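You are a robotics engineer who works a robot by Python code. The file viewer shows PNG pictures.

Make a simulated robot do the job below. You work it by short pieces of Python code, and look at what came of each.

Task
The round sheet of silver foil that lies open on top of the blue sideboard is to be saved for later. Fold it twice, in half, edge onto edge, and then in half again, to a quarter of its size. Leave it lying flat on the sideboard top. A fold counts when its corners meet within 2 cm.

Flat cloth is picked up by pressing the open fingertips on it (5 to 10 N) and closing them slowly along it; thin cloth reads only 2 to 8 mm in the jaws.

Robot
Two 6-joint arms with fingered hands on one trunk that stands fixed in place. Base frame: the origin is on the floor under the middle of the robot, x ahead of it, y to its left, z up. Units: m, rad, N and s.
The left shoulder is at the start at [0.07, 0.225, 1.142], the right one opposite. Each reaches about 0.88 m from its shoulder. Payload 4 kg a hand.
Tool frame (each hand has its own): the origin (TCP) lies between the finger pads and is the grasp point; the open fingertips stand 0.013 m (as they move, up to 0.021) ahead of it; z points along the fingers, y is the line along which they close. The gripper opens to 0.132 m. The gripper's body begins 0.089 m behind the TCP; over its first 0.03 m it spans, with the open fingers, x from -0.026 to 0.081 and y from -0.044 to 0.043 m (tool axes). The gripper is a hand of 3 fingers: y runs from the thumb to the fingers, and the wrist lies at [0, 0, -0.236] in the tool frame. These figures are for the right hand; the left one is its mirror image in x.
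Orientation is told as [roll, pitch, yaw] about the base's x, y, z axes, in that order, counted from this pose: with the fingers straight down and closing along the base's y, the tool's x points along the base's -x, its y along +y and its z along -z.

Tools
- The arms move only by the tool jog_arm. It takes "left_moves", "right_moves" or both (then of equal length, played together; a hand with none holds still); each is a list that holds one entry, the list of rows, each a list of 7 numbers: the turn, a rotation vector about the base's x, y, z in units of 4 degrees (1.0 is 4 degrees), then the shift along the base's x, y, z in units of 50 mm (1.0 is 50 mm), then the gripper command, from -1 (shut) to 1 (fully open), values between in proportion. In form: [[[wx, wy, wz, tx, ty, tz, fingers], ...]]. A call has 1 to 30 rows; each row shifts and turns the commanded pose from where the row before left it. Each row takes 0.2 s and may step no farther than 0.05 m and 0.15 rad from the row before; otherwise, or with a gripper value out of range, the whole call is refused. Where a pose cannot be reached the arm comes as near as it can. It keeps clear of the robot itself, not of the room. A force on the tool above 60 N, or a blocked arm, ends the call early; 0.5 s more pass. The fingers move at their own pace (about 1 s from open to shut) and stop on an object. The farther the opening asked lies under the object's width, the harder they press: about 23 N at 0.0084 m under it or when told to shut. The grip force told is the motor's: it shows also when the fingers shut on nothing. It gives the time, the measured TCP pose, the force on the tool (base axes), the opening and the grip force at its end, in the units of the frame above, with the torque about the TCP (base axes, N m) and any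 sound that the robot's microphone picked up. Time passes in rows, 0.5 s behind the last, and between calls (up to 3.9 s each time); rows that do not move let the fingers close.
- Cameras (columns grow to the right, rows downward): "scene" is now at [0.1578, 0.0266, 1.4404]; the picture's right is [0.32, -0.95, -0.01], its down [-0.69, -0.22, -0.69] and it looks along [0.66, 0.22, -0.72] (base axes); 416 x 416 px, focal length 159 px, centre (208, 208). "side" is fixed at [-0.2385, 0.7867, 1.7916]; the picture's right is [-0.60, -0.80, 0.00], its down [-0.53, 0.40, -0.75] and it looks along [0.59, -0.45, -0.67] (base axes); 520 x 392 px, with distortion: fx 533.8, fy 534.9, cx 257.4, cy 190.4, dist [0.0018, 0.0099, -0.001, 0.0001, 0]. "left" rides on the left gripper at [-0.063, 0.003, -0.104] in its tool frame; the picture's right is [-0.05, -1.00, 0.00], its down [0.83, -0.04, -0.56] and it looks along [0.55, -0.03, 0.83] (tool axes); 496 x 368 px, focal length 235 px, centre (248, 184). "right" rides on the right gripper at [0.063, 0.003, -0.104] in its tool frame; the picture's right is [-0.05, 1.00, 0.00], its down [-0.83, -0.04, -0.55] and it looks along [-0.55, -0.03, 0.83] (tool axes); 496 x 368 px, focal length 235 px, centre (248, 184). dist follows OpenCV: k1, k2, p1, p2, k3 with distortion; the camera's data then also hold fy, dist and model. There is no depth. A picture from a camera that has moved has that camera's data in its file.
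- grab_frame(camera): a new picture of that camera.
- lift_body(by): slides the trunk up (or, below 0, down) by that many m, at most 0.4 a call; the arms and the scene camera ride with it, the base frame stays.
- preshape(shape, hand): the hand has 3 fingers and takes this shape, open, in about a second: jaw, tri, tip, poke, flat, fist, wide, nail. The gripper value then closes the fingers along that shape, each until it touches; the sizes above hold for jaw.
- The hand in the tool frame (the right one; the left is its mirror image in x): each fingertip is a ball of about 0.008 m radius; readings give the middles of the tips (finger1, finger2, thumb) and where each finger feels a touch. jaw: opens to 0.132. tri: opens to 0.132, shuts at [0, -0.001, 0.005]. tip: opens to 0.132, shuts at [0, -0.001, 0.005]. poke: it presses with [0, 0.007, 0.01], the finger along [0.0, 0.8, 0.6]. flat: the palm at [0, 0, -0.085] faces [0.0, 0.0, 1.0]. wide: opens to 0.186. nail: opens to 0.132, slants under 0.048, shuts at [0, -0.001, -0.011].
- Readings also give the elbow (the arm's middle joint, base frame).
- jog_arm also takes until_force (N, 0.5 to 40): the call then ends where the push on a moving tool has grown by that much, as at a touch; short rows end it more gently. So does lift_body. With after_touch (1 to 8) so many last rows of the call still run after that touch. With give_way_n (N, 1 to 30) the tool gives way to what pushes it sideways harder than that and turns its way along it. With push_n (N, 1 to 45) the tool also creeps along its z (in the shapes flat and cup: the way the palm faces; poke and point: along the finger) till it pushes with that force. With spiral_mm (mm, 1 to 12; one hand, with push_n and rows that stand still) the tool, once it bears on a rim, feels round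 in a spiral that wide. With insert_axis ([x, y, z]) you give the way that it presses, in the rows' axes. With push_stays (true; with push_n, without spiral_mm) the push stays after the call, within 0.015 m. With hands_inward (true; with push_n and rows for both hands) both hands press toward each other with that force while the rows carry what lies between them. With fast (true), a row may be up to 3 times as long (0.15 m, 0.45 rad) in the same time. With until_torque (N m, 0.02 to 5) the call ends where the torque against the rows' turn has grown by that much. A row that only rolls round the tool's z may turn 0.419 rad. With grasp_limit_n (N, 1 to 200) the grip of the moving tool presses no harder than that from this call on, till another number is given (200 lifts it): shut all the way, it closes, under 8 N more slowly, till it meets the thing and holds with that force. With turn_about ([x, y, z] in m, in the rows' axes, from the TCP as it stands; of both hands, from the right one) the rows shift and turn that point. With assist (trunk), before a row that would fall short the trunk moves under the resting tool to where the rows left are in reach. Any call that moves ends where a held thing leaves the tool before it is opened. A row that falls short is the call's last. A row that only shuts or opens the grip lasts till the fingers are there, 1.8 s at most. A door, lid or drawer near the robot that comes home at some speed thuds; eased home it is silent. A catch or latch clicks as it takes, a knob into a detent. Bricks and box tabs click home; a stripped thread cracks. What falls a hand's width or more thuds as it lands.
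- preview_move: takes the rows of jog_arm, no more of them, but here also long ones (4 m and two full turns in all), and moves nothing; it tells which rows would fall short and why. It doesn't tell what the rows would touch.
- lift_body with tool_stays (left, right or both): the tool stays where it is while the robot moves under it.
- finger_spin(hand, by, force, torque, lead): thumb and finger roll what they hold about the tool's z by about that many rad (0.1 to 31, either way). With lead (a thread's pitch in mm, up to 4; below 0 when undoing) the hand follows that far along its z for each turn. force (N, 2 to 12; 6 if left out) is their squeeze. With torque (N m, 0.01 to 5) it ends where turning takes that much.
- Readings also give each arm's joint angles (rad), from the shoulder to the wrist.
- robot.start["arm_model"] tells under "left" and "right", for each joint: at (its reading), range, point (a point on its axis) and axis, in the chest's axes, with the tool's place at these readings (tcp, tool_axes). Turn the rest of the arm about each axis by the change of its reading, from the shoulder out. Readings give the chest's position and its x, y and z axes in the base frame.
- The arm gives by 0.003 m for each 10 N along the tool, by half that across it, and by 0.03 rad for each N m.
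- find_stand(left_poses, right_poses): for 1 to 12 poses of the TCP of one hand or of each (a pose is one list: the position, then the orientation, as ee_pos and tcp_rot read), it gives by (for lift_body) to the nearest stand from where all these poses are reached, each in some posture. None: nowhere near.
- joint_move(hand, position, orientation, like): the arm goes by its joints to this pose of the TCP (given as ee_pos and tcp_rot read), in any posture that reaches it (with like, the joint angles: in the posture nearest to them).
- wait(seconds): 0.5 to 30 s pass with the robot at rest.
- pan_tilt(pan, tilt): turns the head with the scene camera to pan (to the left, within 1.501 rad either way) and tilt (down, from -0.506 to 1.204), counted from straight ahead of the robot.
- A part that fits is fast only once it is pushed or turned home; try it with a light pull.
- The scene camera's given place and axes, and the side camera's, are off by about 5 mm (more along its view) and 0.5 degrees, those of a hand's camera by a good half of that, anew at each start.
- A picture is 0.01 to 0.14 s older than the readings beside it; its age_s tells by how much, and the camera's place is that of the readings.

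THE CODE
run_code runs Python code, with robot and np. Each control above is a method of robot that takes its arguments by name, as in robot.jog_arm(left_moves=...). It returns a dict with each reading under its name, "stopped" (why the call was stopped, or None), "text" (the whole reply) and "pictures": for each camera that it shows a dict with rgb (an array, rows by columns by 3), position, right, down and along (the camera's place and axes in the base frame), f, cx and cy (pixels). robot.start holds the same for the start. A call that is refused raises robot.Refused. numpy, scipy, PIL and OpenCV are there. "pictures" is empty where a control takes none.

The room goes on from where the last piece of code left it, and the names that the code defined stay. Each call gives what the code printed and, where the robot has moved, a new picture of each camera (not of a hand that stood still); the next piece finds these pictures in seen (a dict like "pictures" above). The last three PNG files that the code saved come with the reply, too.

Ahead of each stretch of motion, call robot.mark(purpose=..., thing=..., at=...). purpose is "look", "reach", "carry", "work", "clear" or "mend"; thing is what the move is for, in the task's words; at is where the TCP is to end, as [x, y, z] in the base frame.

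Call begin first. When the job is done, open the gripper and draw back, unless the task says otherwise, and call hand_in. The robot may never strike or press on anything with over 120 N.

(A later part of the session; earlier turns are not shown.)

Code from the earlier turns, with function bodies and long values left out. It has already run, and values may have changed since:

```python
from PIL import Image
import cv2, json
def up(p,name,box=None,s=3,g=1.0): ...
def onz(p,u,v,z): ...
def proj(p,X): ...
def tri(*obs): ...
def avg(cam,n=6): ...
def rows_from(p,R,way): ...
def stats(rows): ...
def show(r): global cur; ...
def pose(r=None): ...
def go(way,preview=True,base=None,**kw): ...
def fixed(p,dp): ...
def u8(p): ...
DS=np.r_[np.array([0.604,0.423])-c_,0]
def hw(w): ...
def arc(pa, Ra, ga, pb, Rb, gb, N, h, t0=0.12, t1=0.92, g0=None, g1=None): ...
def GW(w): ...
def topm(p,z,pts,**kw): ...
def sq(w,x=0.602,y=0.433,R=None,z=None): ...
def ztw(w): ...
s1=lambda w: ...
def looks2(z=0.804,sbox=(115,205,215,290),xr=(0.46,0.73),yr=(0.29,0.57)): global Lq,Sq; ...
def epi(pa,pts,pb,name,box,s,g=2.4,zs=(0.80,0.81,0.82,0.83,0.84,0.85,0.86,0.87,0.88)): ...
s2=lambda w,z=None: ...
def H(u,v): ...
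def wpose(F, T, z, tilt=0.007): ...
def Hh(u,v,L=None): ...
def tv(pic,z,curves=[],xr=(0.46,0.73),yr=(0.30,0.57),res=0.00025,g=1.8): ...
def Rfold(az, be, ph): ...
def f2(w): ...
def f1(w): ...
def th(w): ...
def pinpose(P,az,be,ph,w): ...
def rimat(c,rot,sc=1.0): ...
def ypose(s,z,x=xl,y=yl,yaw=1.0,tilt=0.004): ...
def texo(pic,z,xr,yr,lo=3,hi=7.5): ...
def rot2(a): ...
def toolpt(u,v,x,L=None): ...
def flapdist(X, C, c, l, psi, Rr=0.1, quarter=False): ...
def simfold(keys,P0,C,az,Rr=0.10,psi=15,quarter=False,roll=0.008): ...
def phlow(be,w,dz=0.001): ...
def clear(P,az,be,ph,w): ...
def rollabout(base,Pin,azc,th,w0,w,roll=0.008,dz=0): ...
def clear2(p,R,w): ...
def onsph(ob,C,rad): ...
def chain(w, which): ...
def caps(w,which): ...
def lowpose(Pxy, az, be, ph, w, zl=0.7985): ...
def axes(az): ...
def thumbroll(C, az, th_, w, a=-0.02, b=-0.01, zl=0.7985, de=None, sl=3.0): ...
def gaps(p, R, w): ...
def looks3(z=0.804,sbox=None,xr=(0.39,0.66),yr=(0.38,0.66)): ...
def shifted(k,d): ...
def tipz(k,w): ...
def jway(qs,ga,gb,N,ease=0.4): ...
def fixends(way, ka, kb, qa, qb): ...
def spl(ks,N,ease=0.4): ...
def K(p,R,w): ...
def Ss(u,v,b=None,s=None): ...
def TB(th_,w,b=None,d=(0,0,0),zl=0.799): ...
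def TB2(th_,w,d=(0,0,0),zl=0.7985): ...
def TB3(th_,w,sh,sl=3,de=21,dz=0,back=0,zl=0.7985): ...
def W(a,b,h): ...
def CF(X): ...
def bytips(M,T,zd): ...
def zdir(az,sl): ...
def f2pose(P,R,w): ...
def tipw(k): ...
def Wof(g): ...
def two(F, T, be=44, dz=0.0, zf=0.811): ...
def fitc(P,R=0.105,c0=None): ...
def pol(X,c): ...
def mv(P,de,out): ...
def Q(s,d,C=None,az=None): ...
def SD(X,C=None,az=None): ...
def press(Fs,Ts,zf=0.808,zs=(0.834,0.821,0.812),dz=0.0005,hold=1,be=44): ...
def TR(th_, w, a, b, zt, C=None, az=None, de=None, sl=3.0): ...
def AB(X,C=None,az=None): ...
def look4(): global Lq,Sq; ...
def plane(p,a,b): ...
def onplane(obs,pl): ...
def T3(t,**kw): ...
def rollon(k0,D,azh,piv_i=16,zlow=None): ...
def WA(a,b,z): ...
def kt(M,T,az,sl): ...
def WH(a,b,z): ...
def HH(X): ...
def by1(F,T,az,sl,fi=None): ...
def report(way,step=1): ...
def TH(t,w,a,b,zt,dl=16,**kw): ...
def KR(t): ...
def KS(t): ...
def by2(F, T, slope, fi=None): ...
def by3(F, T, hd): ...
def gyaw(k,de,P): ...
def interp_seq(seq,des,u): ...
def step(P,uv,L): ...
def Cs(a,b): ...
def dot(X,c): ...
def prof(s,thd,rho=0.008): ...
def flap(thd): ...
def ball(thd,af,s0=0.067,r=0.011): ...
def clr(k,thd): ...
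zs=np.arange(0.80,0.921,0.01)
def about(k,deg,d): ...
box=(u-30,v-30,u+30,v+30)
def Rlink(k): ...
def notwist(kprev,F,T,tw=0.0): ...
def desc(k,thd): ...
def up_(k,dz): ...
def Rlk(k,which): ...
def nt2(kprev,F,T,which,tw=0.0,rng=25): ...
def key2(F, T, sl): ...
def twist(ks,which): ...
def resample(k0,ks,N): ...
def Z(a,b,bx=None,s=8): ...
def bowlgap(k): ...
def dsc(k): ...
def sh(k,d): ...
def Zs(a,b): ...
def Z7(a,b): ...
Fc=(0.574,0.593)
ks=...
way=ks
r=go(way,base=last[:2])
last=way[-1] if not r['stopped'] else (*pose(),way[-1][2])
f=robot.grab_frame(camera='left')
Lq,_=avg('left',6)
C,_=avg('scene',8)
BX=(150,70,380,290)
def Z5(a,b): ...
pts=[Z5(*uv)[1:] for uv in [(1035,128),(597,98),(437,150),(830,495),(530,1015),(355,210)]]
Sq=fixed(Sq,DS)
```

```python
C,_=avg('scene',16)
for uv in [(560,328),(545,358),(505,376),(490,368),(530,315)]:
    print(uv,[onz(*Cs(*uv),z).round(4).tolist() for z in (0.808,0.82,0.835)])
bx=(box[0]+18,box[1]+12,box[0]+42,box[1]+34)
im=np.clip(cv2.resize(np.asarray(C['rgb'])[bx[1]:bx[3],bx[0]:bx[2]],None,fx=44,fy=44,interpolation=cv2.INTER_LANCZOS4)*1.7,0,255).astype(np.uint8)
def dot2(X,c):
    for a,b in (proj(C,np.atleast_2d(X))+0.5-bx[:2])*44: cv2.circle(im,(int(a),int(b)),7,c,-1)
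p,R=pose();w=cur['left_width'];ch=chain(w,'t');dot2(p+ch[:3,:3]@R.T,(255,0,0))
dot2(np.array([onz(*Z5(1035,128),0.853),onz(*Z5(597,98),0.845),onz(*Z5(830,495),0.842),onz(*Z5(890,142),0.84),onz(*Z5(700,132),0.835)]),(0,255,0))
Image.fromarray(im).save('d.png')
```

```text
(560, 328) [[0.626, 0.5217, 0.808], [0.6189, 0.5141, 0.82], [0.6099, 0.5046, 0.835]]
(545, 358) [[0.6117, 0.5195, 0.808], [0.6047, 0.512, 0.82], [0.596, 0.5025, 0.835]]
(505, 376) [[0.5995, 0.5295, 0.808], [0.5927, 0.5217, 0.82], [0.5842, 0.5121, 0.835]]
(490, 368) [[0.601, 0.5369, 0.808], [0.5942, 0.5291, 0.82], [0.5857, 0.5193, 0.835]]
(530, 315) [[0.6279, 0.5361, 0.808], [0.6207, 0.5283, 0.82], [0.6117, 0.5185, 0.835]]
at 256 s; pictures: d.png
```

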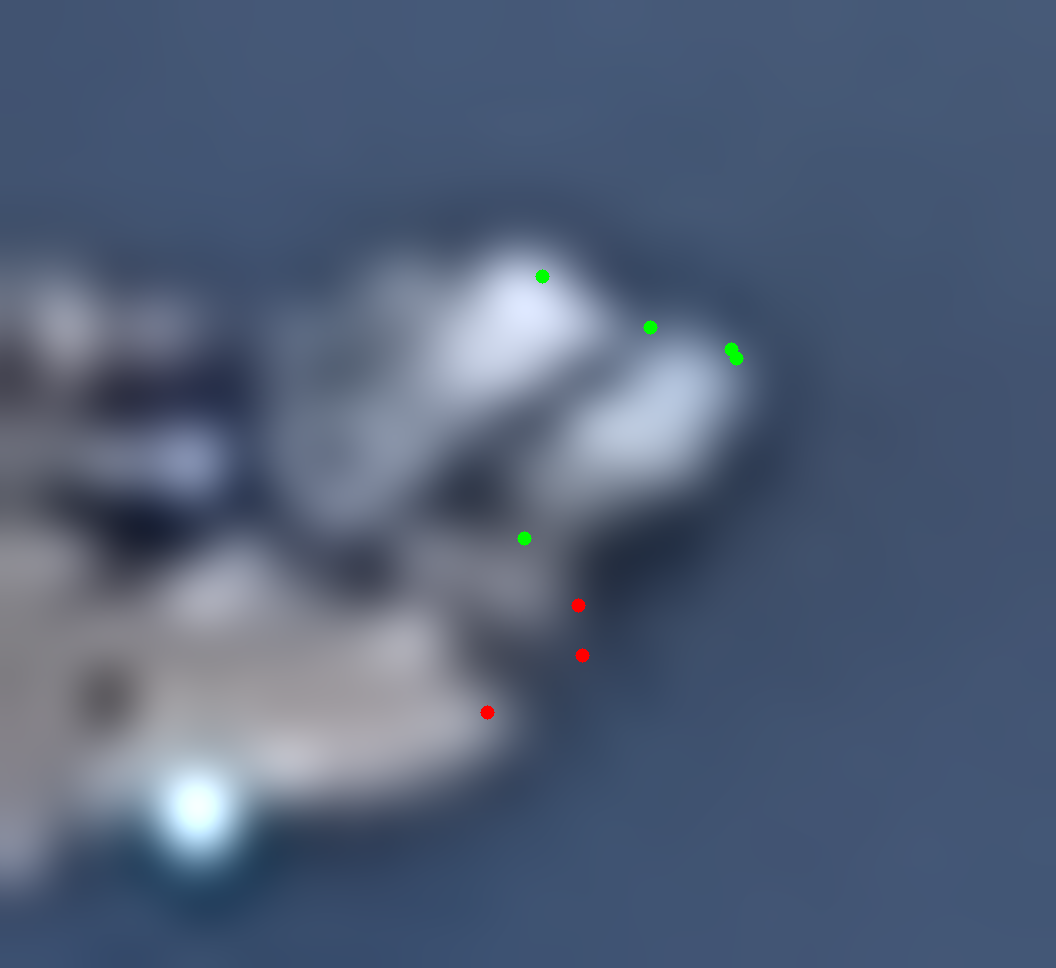

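```python
Fc=(0.5725,0.576)
ks=[key2((*Fc,0.8055),T_,44) for T_ in ((0.575,0.514,0.818),(0.570,0.502,0.817),(0.564,0.489,0.817),(0.558,0.476,0.817),(0.552,0.464,0.818))]
for k in ks: dsc(k)
print(twist(ks,'f2'),stats(rows_from(last[0],last[1],ks)))
way=ks
robot.mark(purpose='mend',thing='sheet of silver foil: free the thumb from under the flap',at=way[-1][0].tolist())
r=go(way,base=last[:2]);last=way[-1] if not r['stopped'] else (*pose(),way[-1][2])
look4()
C,_=avg('scene',8);up(C,'d.png',box=box,s=16,g=1.7)
```

```text
[[0.589, 0.576, 0.823], [0.572, 0.576, 0.805], [0.575, 0.514, 0.818]] w 0.045 az -8 sl 44 tkn [0.561 0.504 0.831] fkn [0.56  0.592 0.818] [ 1.64  0.86  0.    1.25 -1.37  0.63  2.13] 0.0 0.036
[[0.589, 0.574, 0.823], [0.573, 0.576, 0.805], [0.57, 0.502, 0.817]] w 0.057 az -9 sl 44 tkn [0.555 0.494 0.83 ] fkn [0.56  0.591 0.819] [ 1.64  0.86  0.    1.25 -1.4   0.64  2.09] 0.0 0.038
[[0.589, 0.573, 0.823], [0.573, 0.576, 0.805], [0.564, 0.489, 0.817]] w 0.07 az -12 sl 44 tkn [0.548 0.485 0.832] fkn [0.559 0.588 0.82 ] [ 1.64  0.87  0.    1.25 -1.45  0.66  2.09] 0.0 0.042
[[0.589, 0.573, 0.823], [0.573, 0.576, 0.805], [0.558, 0.476, 0.817]] w 0.084 az -14 sl 44 tkn [0.542 0.476 0.832] fkn [0.558 0.585 0.821] [ 1.65  0.87  0.    1.27 -1.48  0.66  2.08] 0.0 0.046
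[[0.589, 0.572, 0.823], [0.573, 0.576, 0.805], [0.552, 0.464, 0.818]] w 0.097 az -16 sl 44 tkn [0.536 0.468 0.834] fkn [0.557 0.583 0.822] [ 1.65  0.88  0.    1.27 -1.51  0.67  2.08] 0.0 0.05
[-0.4  4.   8.7 12.6] n 5 max turn 0.058 max step 0.0072
stopped: None
time 257.6; ee_pos [0.5633, 0.5188, 0.8211]; tcp_rot [-0.022, -0.798, -0.241]; wrist_force [0.0, -2.6, 8.1]; torque [0.51, -0.12, -0.02]; width 0.0951; grasp_force 0.1; fingertips [[-0.0111, 0.0558, 0.0064], [0.0129, 0.0634, 0.0049], [0.0003, -0.0562, 0.0037]]; joint angles [1.653, 0.869, 0.0, 1.269, -1.513, 0.667, 2.077]; chest position [0.024, -0.0028, 1.291]
tips [[0.5894, 0.5697, 0.8237], [0.574, 0.5813, 0.8075], [0.5514, 0.4638, 0.8192]]
  > left_touch: [-, [0.0155, 0.0692, 0.0117], -]
  > left joints allow a turn about the tool's z of: [5.061, -0.698]
at 258 s; pictures: scene, left, side, b.png, c.png, d.png
```

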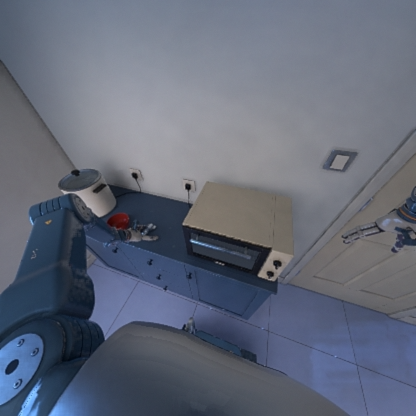

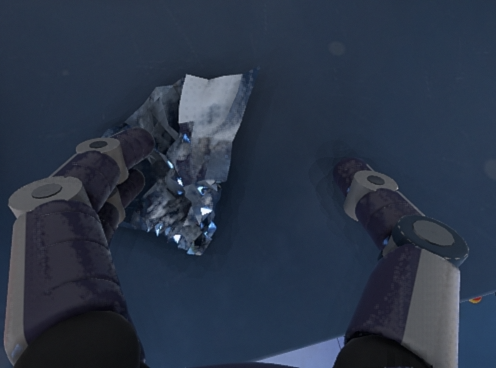

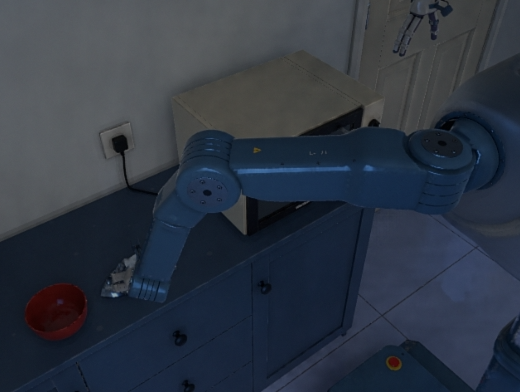

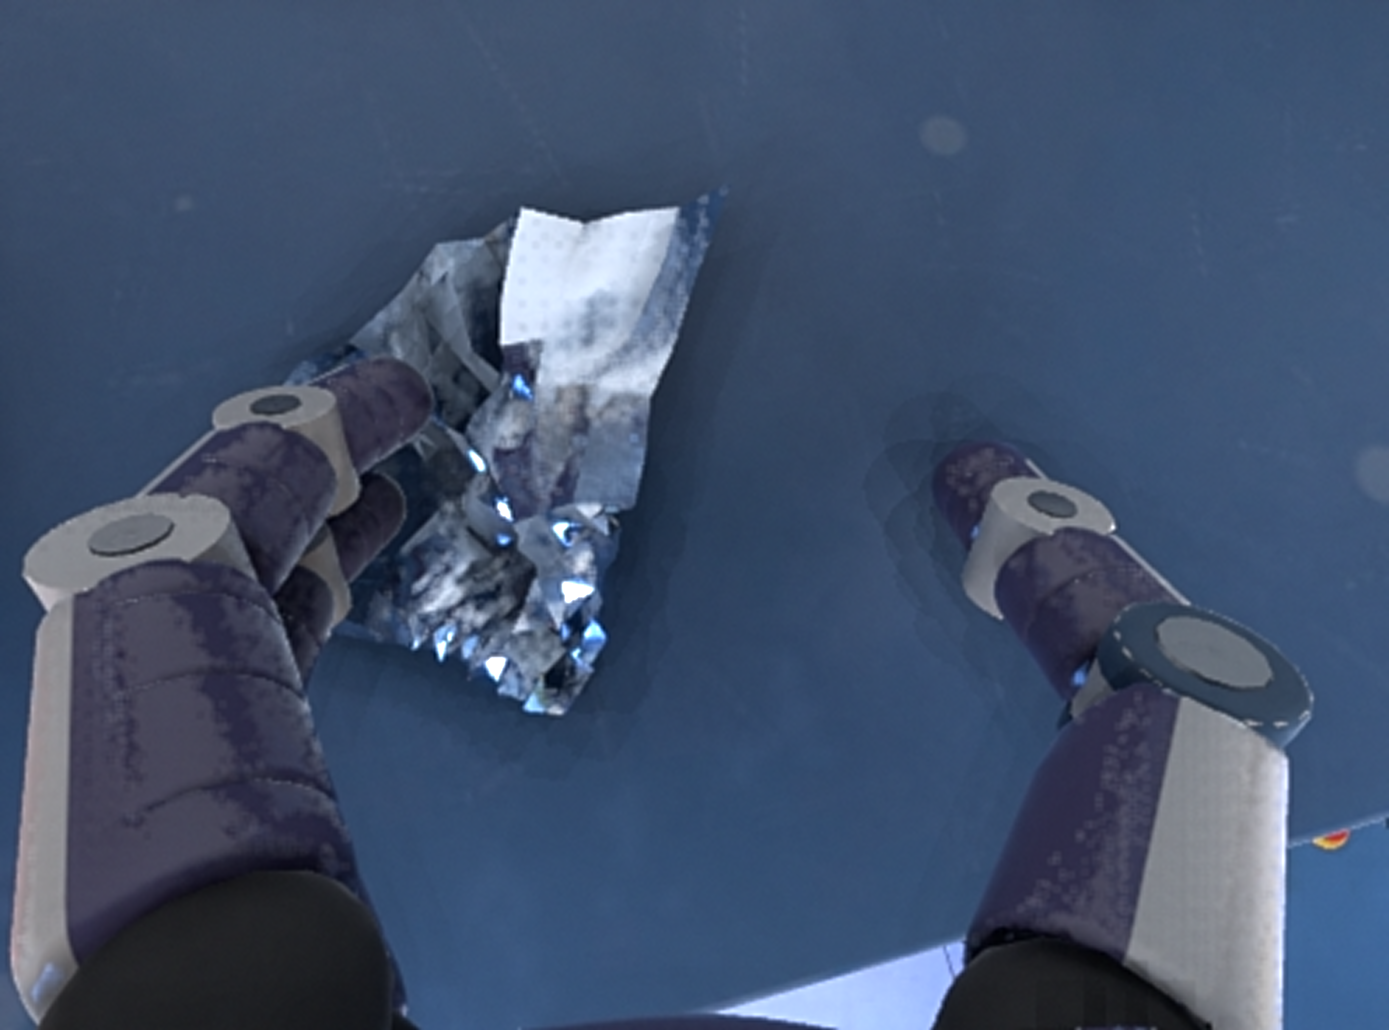

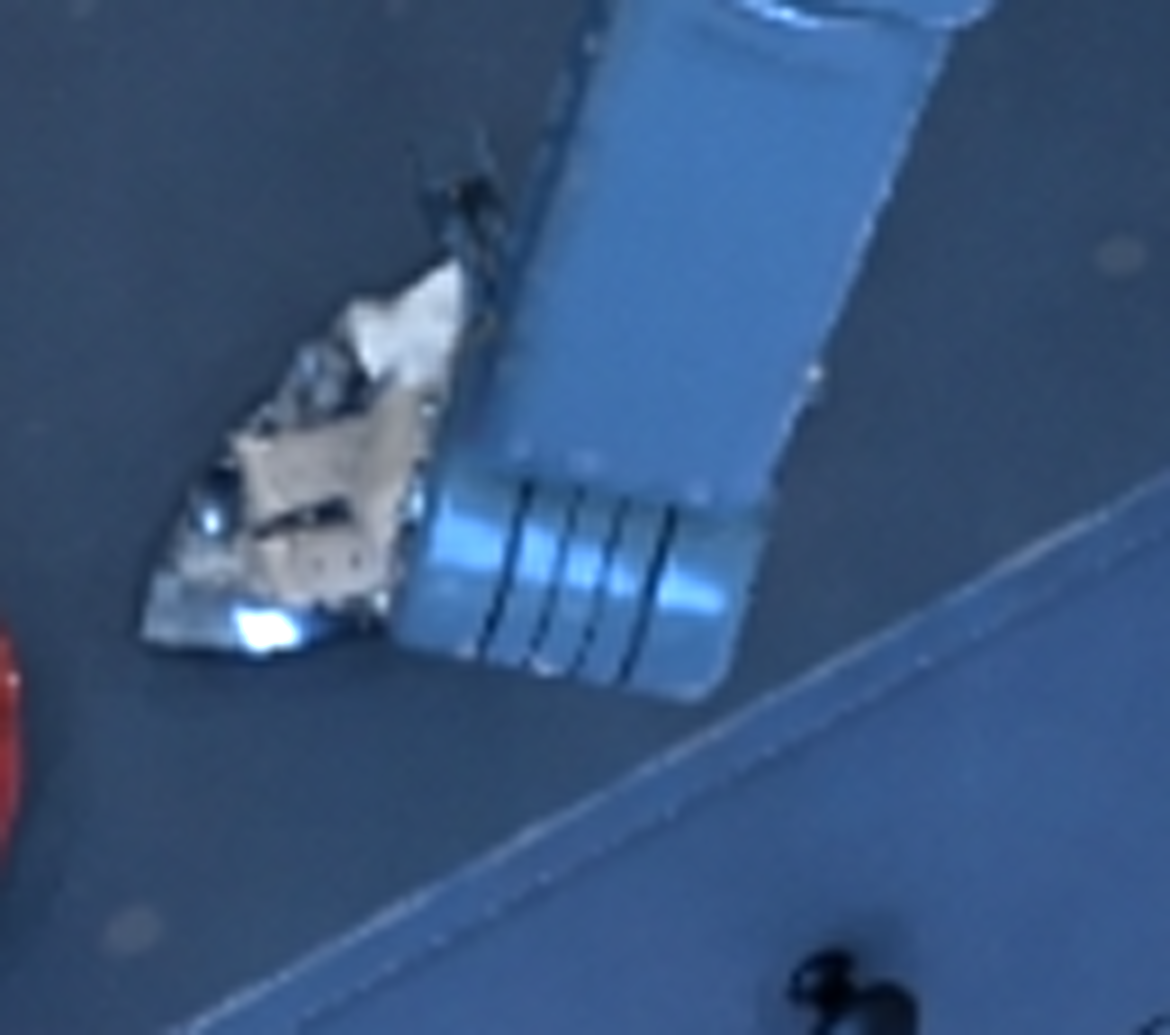

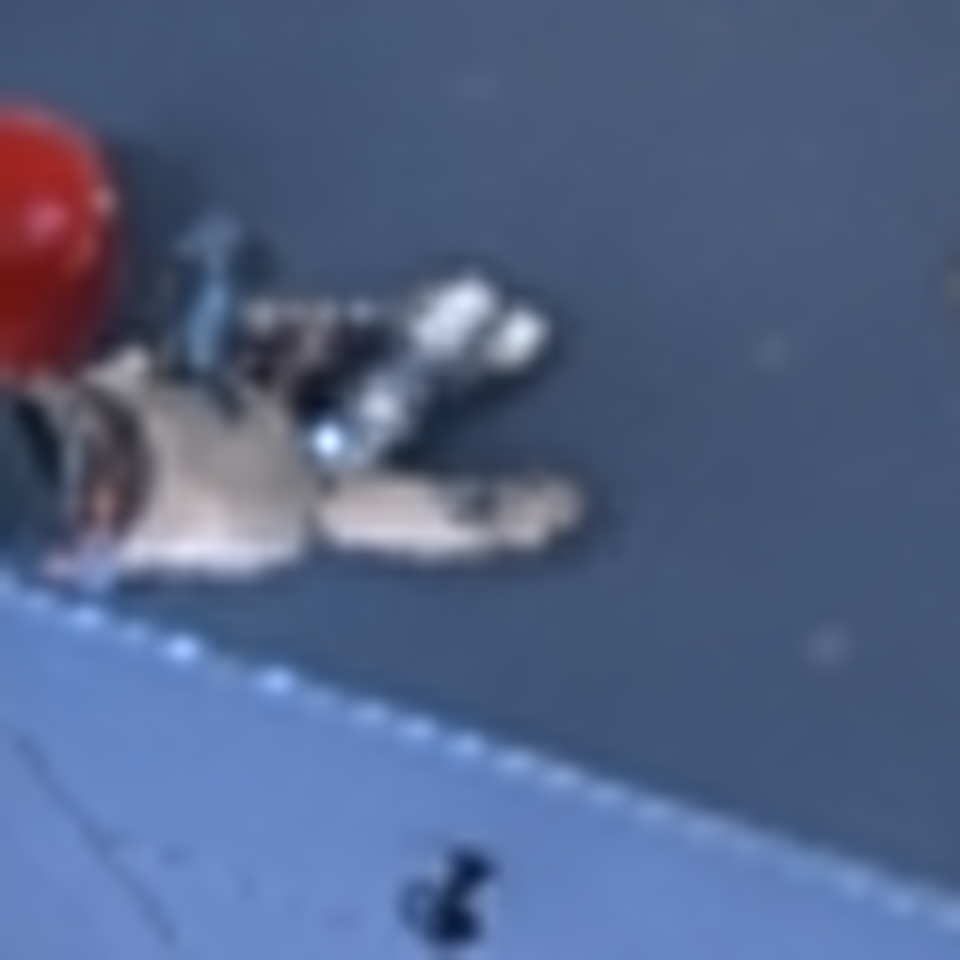

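```python
Lq,_=avg('left',8);C,_=avg('scene',20);Sq,_=avg('side',8);Sq=fixed(Sq,DS)
print(Lq['position'])
for nm,a,b in [('far',(727,187),(462,255)),('pleat',(521,207),(350,303)),('rim',(437,243),(305,348)),('v',(585,224),(385,305))]:
    X,e=tri(Hh(*a),Ss(*b));print(nm,X.round(4),np.round(e,4))
print('crease front',[onz(*Ss(143,636),z).round(4).tolist() for z in (0.805,0.815)],[onz(*Ss(152,580),z).round(4).tolist() for z in (0.815,0.825)])
for nm,uv in [('far',(727,187)),('kink',(650,398)),('e',(634,508)),('be',(618,540)),('apex',(560,714)),('cr',(335,632)),('cr',(415,650))]:
    print(nm,uv,[onz(*Hh(*uv),z).round(4).tolist() for z in (0.808,0.82,0.835,0.85)])
bx=(box[0]+16,box[1]+13,box[0]+42,box[1]+39)
im=np.clip(cv2.resize(np.asarray(C['rgb'])[bx[1]:bx[3],bx[0]:bx[2]],None,fx=44,fy=44,interpolation=cv2.INTER_LANCZOS4)*1.8,0,255).astype(np.uint8)
p,R=pose();w=cur['left_width'];ch=chain(w,'t');dot2(p+ch[:,:3]@R.T,(255,0,0))
dot2(np.array([onz(*Hh(727,187),0.85),onz(*Hh(521,207),0.843),onz(*Hh(650,398),0.842),onz(*Hh(634,508),0.84),onz(*Hh(560,714),0.833)]),(0,255,0))
Image.fromarray(im).save('d.png')
BX=(95,55,275,265);up(Lq,'b.png',box=BX,s=5.5,g=2.2)
```

```text
[0.5357 0.5295 0.9387]
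far [0.5878 0.5137 0.8695] [0.0037 0.0037]
pleat [0.6209 0.5377 0.8324] [0.0017 0.0017]
rim [0.6168 0.5536 0.8305] [0.0009 0.0009]
v [0.6234 0.5273 0.822 ] [0.0023 0.0023]
crease front [[0.5788, 0.6226, 0.805], [0.5706, 0.6243, 0.815]] [[0.5854, 0.615, 0.815], [0.577, 0.6168, 0.825]]
far (727, 187) [[0.6345, 0.4926, 0.808], [0.6255, 0.4959, 0.82], [0.6141, 0.5002, 0.835], [0.6028, 0.5044, 0.85]]
kink (650, 398) [[0.588, 0.5203, 0.808], [0.5832, 0.5212, 0.82], [0.5772, 0.5222, 0.835], [0.5712, 0.5233, 0.85]]
e (634, 508) [[0.5655, 0.5284, 0.808], [0.5628, 0.5285, 0.82], [0.5593, 0.5287, 0.835], [0.5559, 0.5288, 0.85]]
be (618, 540) [[0.5597, 0.5329, 0.808], [0.5575, 0.5326, 0.82], [0.5548, 0.5322, 0.835], [0.552, 0.5318, 0.85]]
apex (560, 714) [[0.5293, 0.5502, 0.808], [0.5299, 0.5483, 0.82], [0.5306, 0.5459, 0.835], [0.5314, 0.5435, 0.85]]
cr (335, 632) [[0.5537, 0.5889, 0.808], [0.552, 0.5834, 0.82], [0.55, 0.5766, 0.835], [0.5479, 0.5698, 0.85]]
cr (415, 650) [[0.547, 0.5747, 0.808], [0.546, 0.5706, 0.82], [0.5447, 0.5654, 0.835], [0.5434, 0.5602, 0.85]]
at 258 s; pictures: d.png, b.png
```

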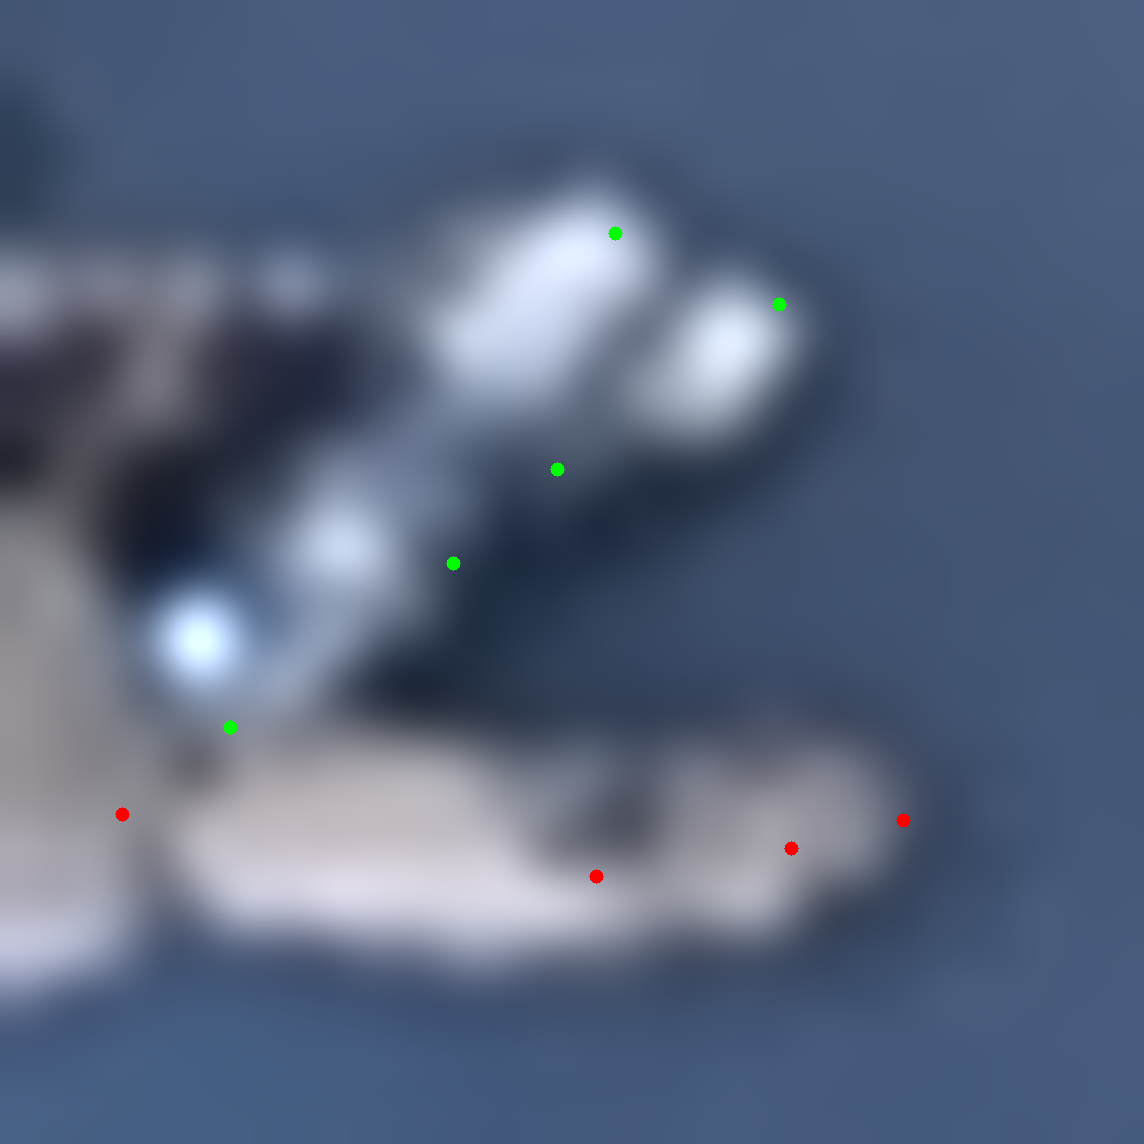

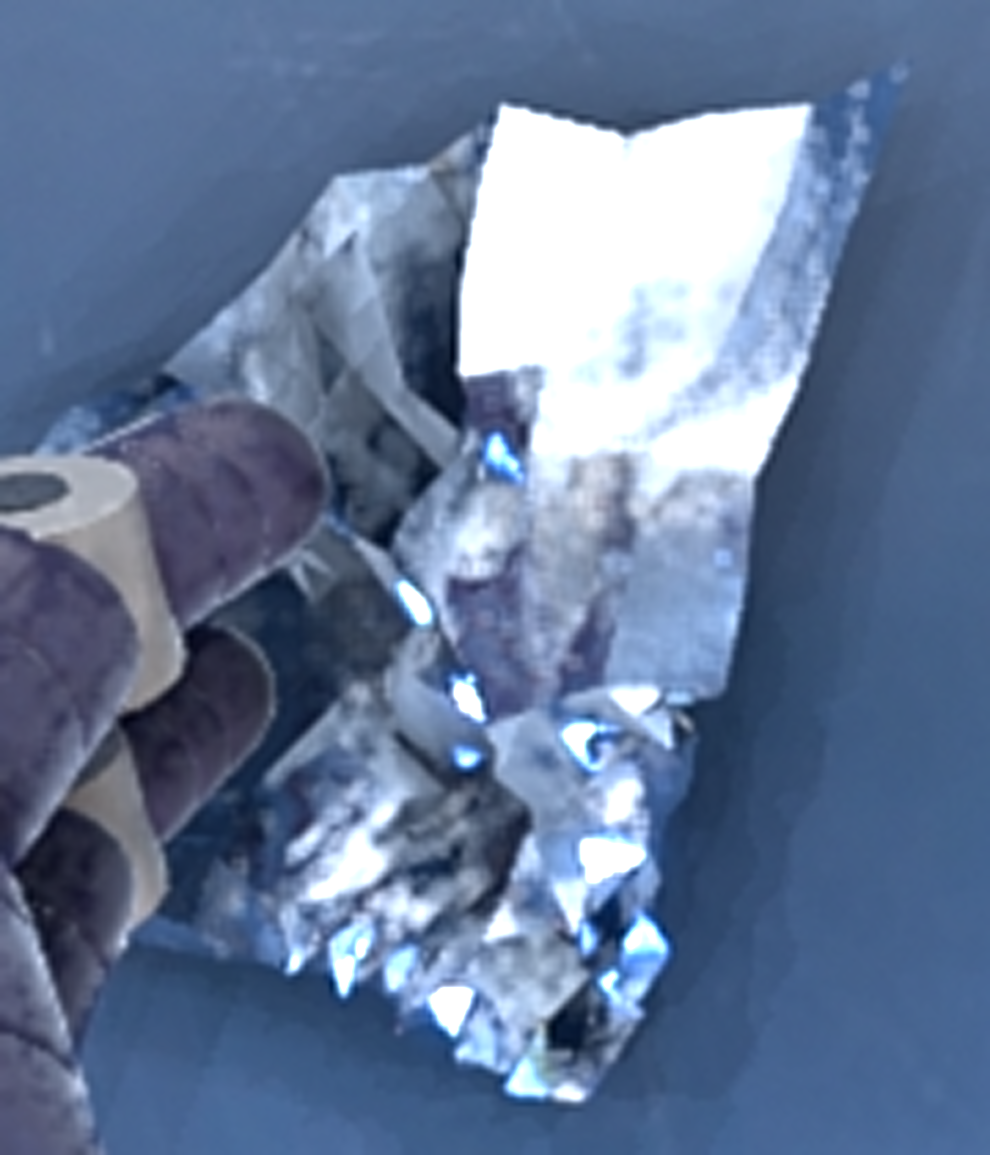

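```python
kb=last
ks=[up_(kb,0.006),up_(kb,0.02),up_(kb,0.042)]
kH=key2((0.522,0.528,0.868),(0.603,0.432,0.868),36)
ks+=spl([ks[-1],key2((0.552,0.558,0.870),(0.572,0.445,0.872),41),kH],9,ease=0.3)
for k in ks[2::3]: dsc(k);print('   ',gaps(k[0],k[1],Wof(k[2])))
print(stats(rows_from(last[0],last[1],ks)))
way=ks
robot.mark(purpose='look',thing='sheet of silver foil: the lower end under the raised flap',at=way[-1][0].tolist())
r=go(way,base=last[:2]);last=way[-1] if not r['stopped'] else (*pose(),way[-1][2])
look4()
C,_=avg('scene',8);up(C,'d.png',box=box,s=16,g=1.7)
```

```text
[[0.589, 0.572, 0.865], [0.573, 0.576, 0.847], [0.552, 0.464, 0.86]] w 0.097 az -16 sl 44 tkn [0.536 0.468 0.876] fkn [0.557 0.583 0.864] [ 1.87  1.    0.    1.4  -1.68  0.53  2.09] 0.0 0.052
    ([0.057, 0.04, 0.095, 0.103, 0.158, 0.131], 0.217)
[[0.573, 0.562, 0.884], [0.557, 0.563, 0.866], [0.567, 0.449, 0.87]] w 0.097 az 4 sl 42 tkn [0.55  0.447 0.885] fkn [0.54  0.564 0.882] [ 1.99  1.01  0.    1.68 -0.74  0.52  1.27] 0.0 0.075
    ([0.076, 0.058, 0.104, 0.113, 0.171, 0.142], 0.186)
[[0.552, 0.549, 0.892], [0.538, 0.545, 0.873], [0.587, 0.436, 0.873]] w 0.102 az 25 sl 39 tkn [0.571 0.429 0.886] fkn [0.52  0.54  0.888] [ 1.92  0.76  0.    1.82 -0.11  0.86  1.17] 0.0 0.092
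    ([0.084, 0.065, 0.104, 0.111, 0.172, 0.139], 0.139)
[[0.534, 0.535, 0.887], [0.522, 0.528, 0.868], [0.603, 0.432, 0.868]] w 0.108 az 41 sl 36 tkn [0.589 0.42  0.881] fkn [0.507 0.517 0.882] [1.84 0.49 0.   1.81 0.31 0.99 1.34] 0.0 0.106
    ([0.08, 0.06, 0.097, 0.103, 0.165, 0.126], 0.083)
n 12 max turn 0.116 max step 0.0220
stopped: None
time 261.3; ee_pos [0.5616, 0.4793, 0.8743]; tcp_rot [0.137, -0.93, 0.535]; wrist_force [0.3, -0.8, 0.3]; torque [0.0, 0.03, 0.01]; width 0.1075; grasp_force 0.1; fingertips [[-0.012, 0.0609, 0.0061], [0.0123, 0.0615, 0.0052], [0.0005, -0.063, 0.0038]]; joint angles [1.834, 0.492, 0.0, 1.803, 0.298, 0.981, 1.339]; chest position [0.0248, -0.0003, 1.2906]
tips [[0.535, 0.5346, 0.8853], [0.5216, 0.5272, 0.8664], [0.6014, 0.431, 0.8665]]
  > left joints allow a turn about the tool's z of: [4.189, -1.571]
at 261 s; pictures: scene, left, side, b.png, c.png, d.png
```

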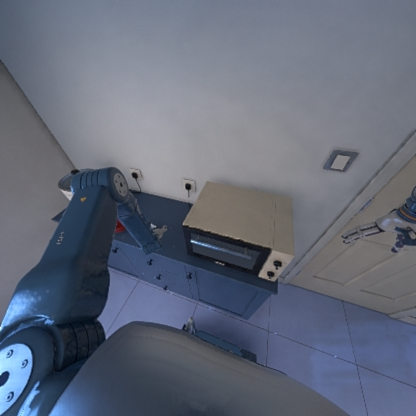

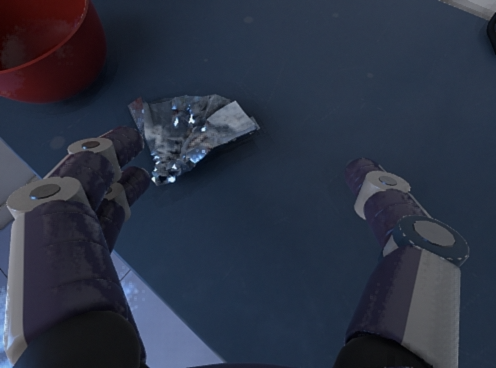

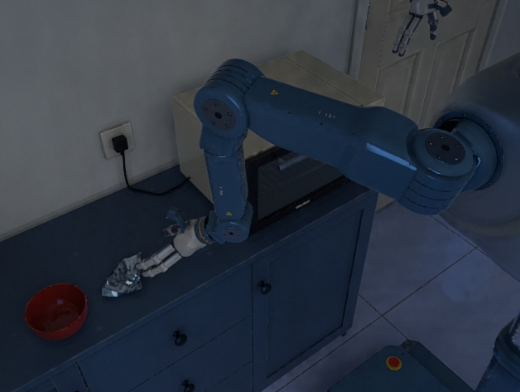

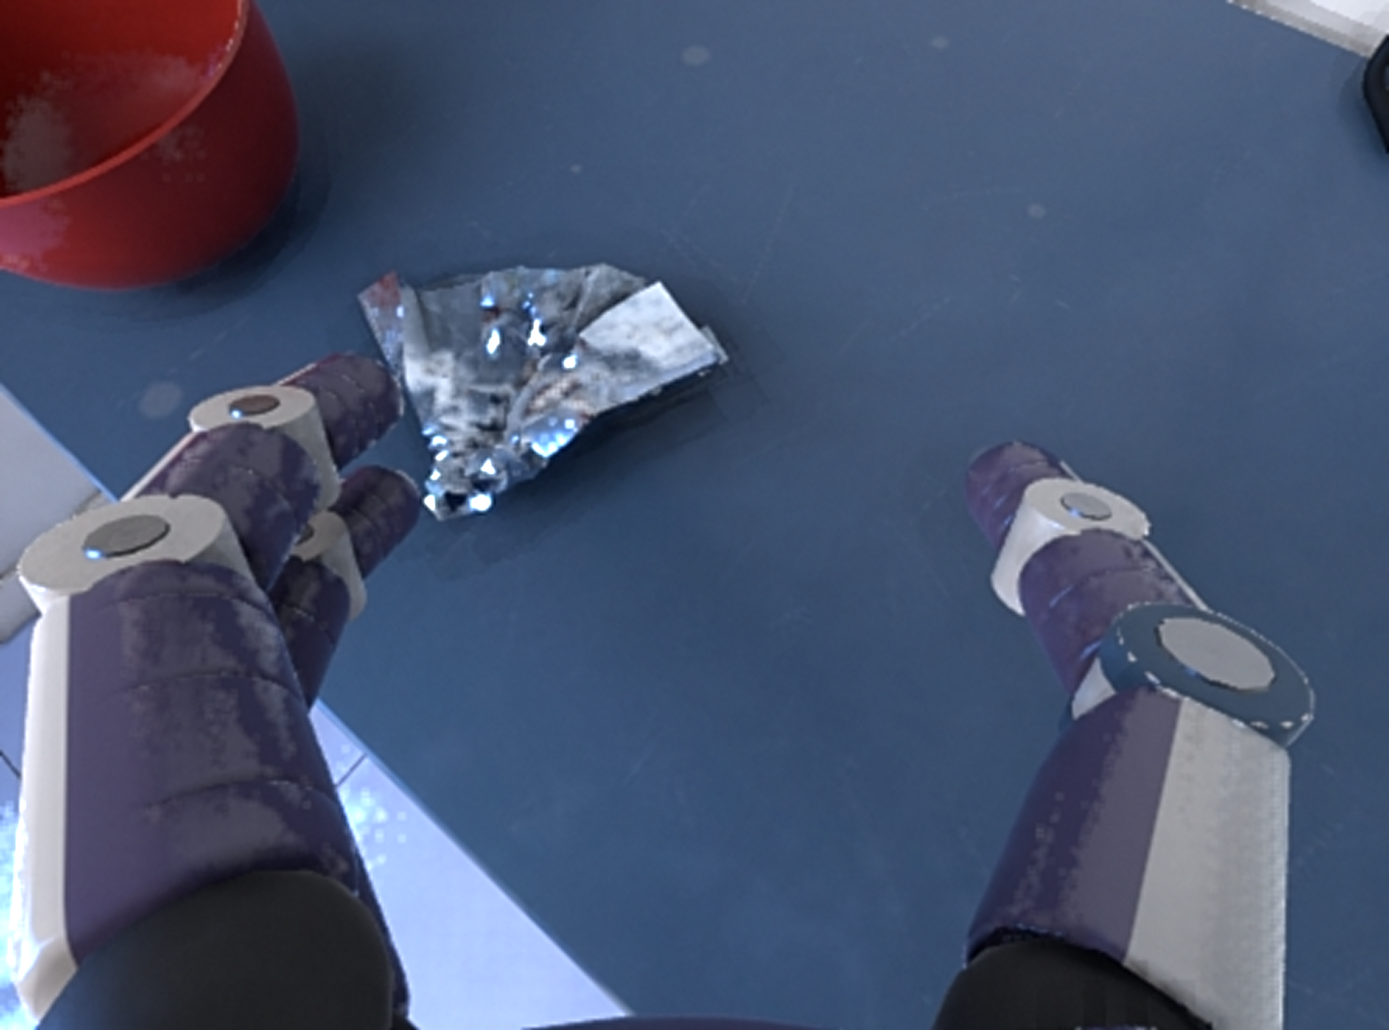

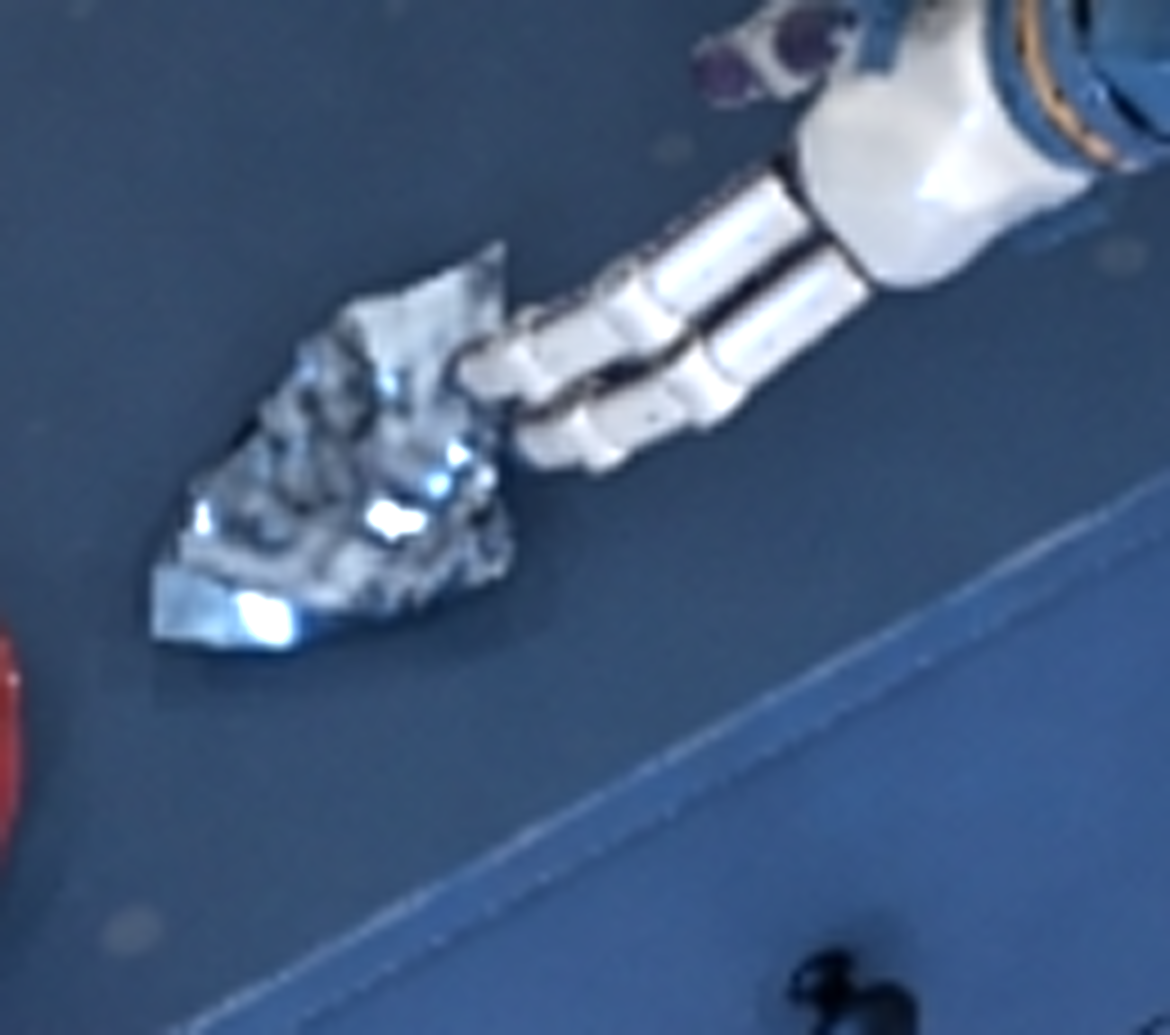

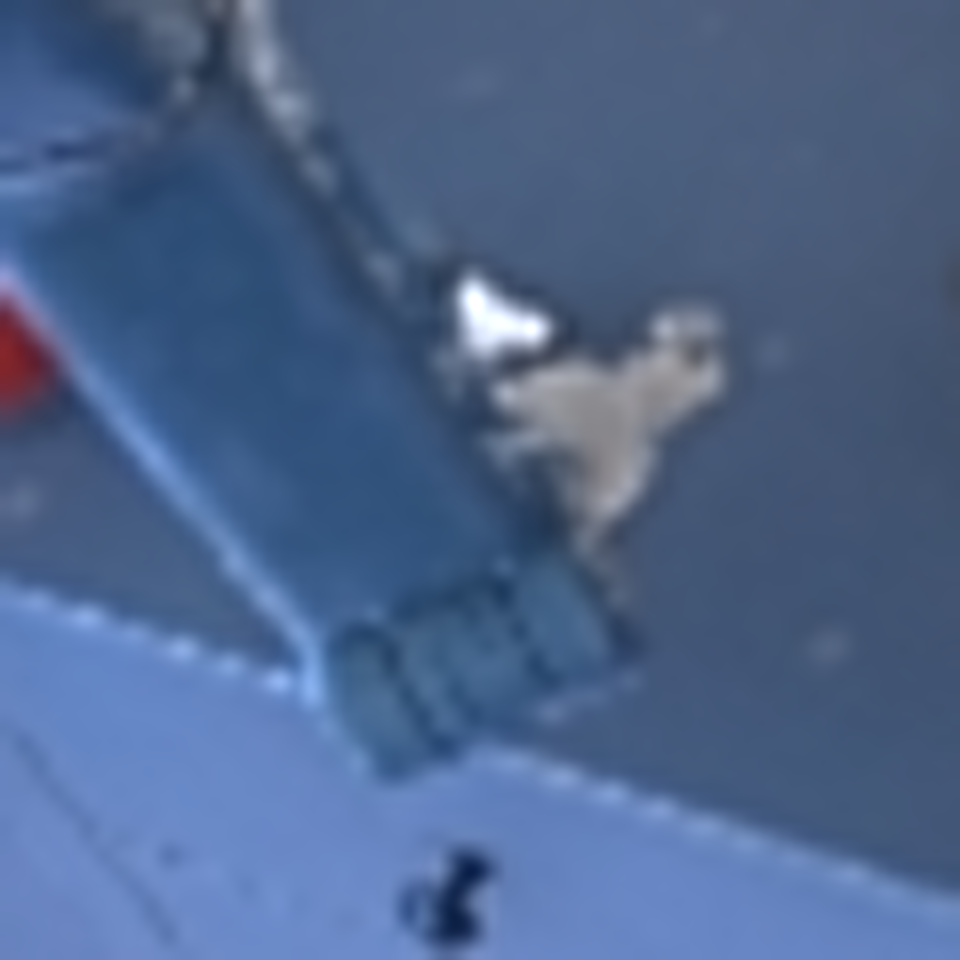

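```python
Lq,_=avg('left',12);Sq,_=avg('side',12);Sq=fixed(Sq,DS)
print(Lq['position'])
BX=(122,85,272,195);up(Lq,'b.png',box=BX,s=9,g=2.1)
up(Lq,'a.png',box=(200,92,270,162),s=15,g=2.4)
SX=(96,246,150,302);up(Sq,'c.png',box=SX,s=20,g=2.6)
```

```text
[0.5273 0.4464 0.9858]
at 261 s; pictures: b.png, a.png, c.png
```

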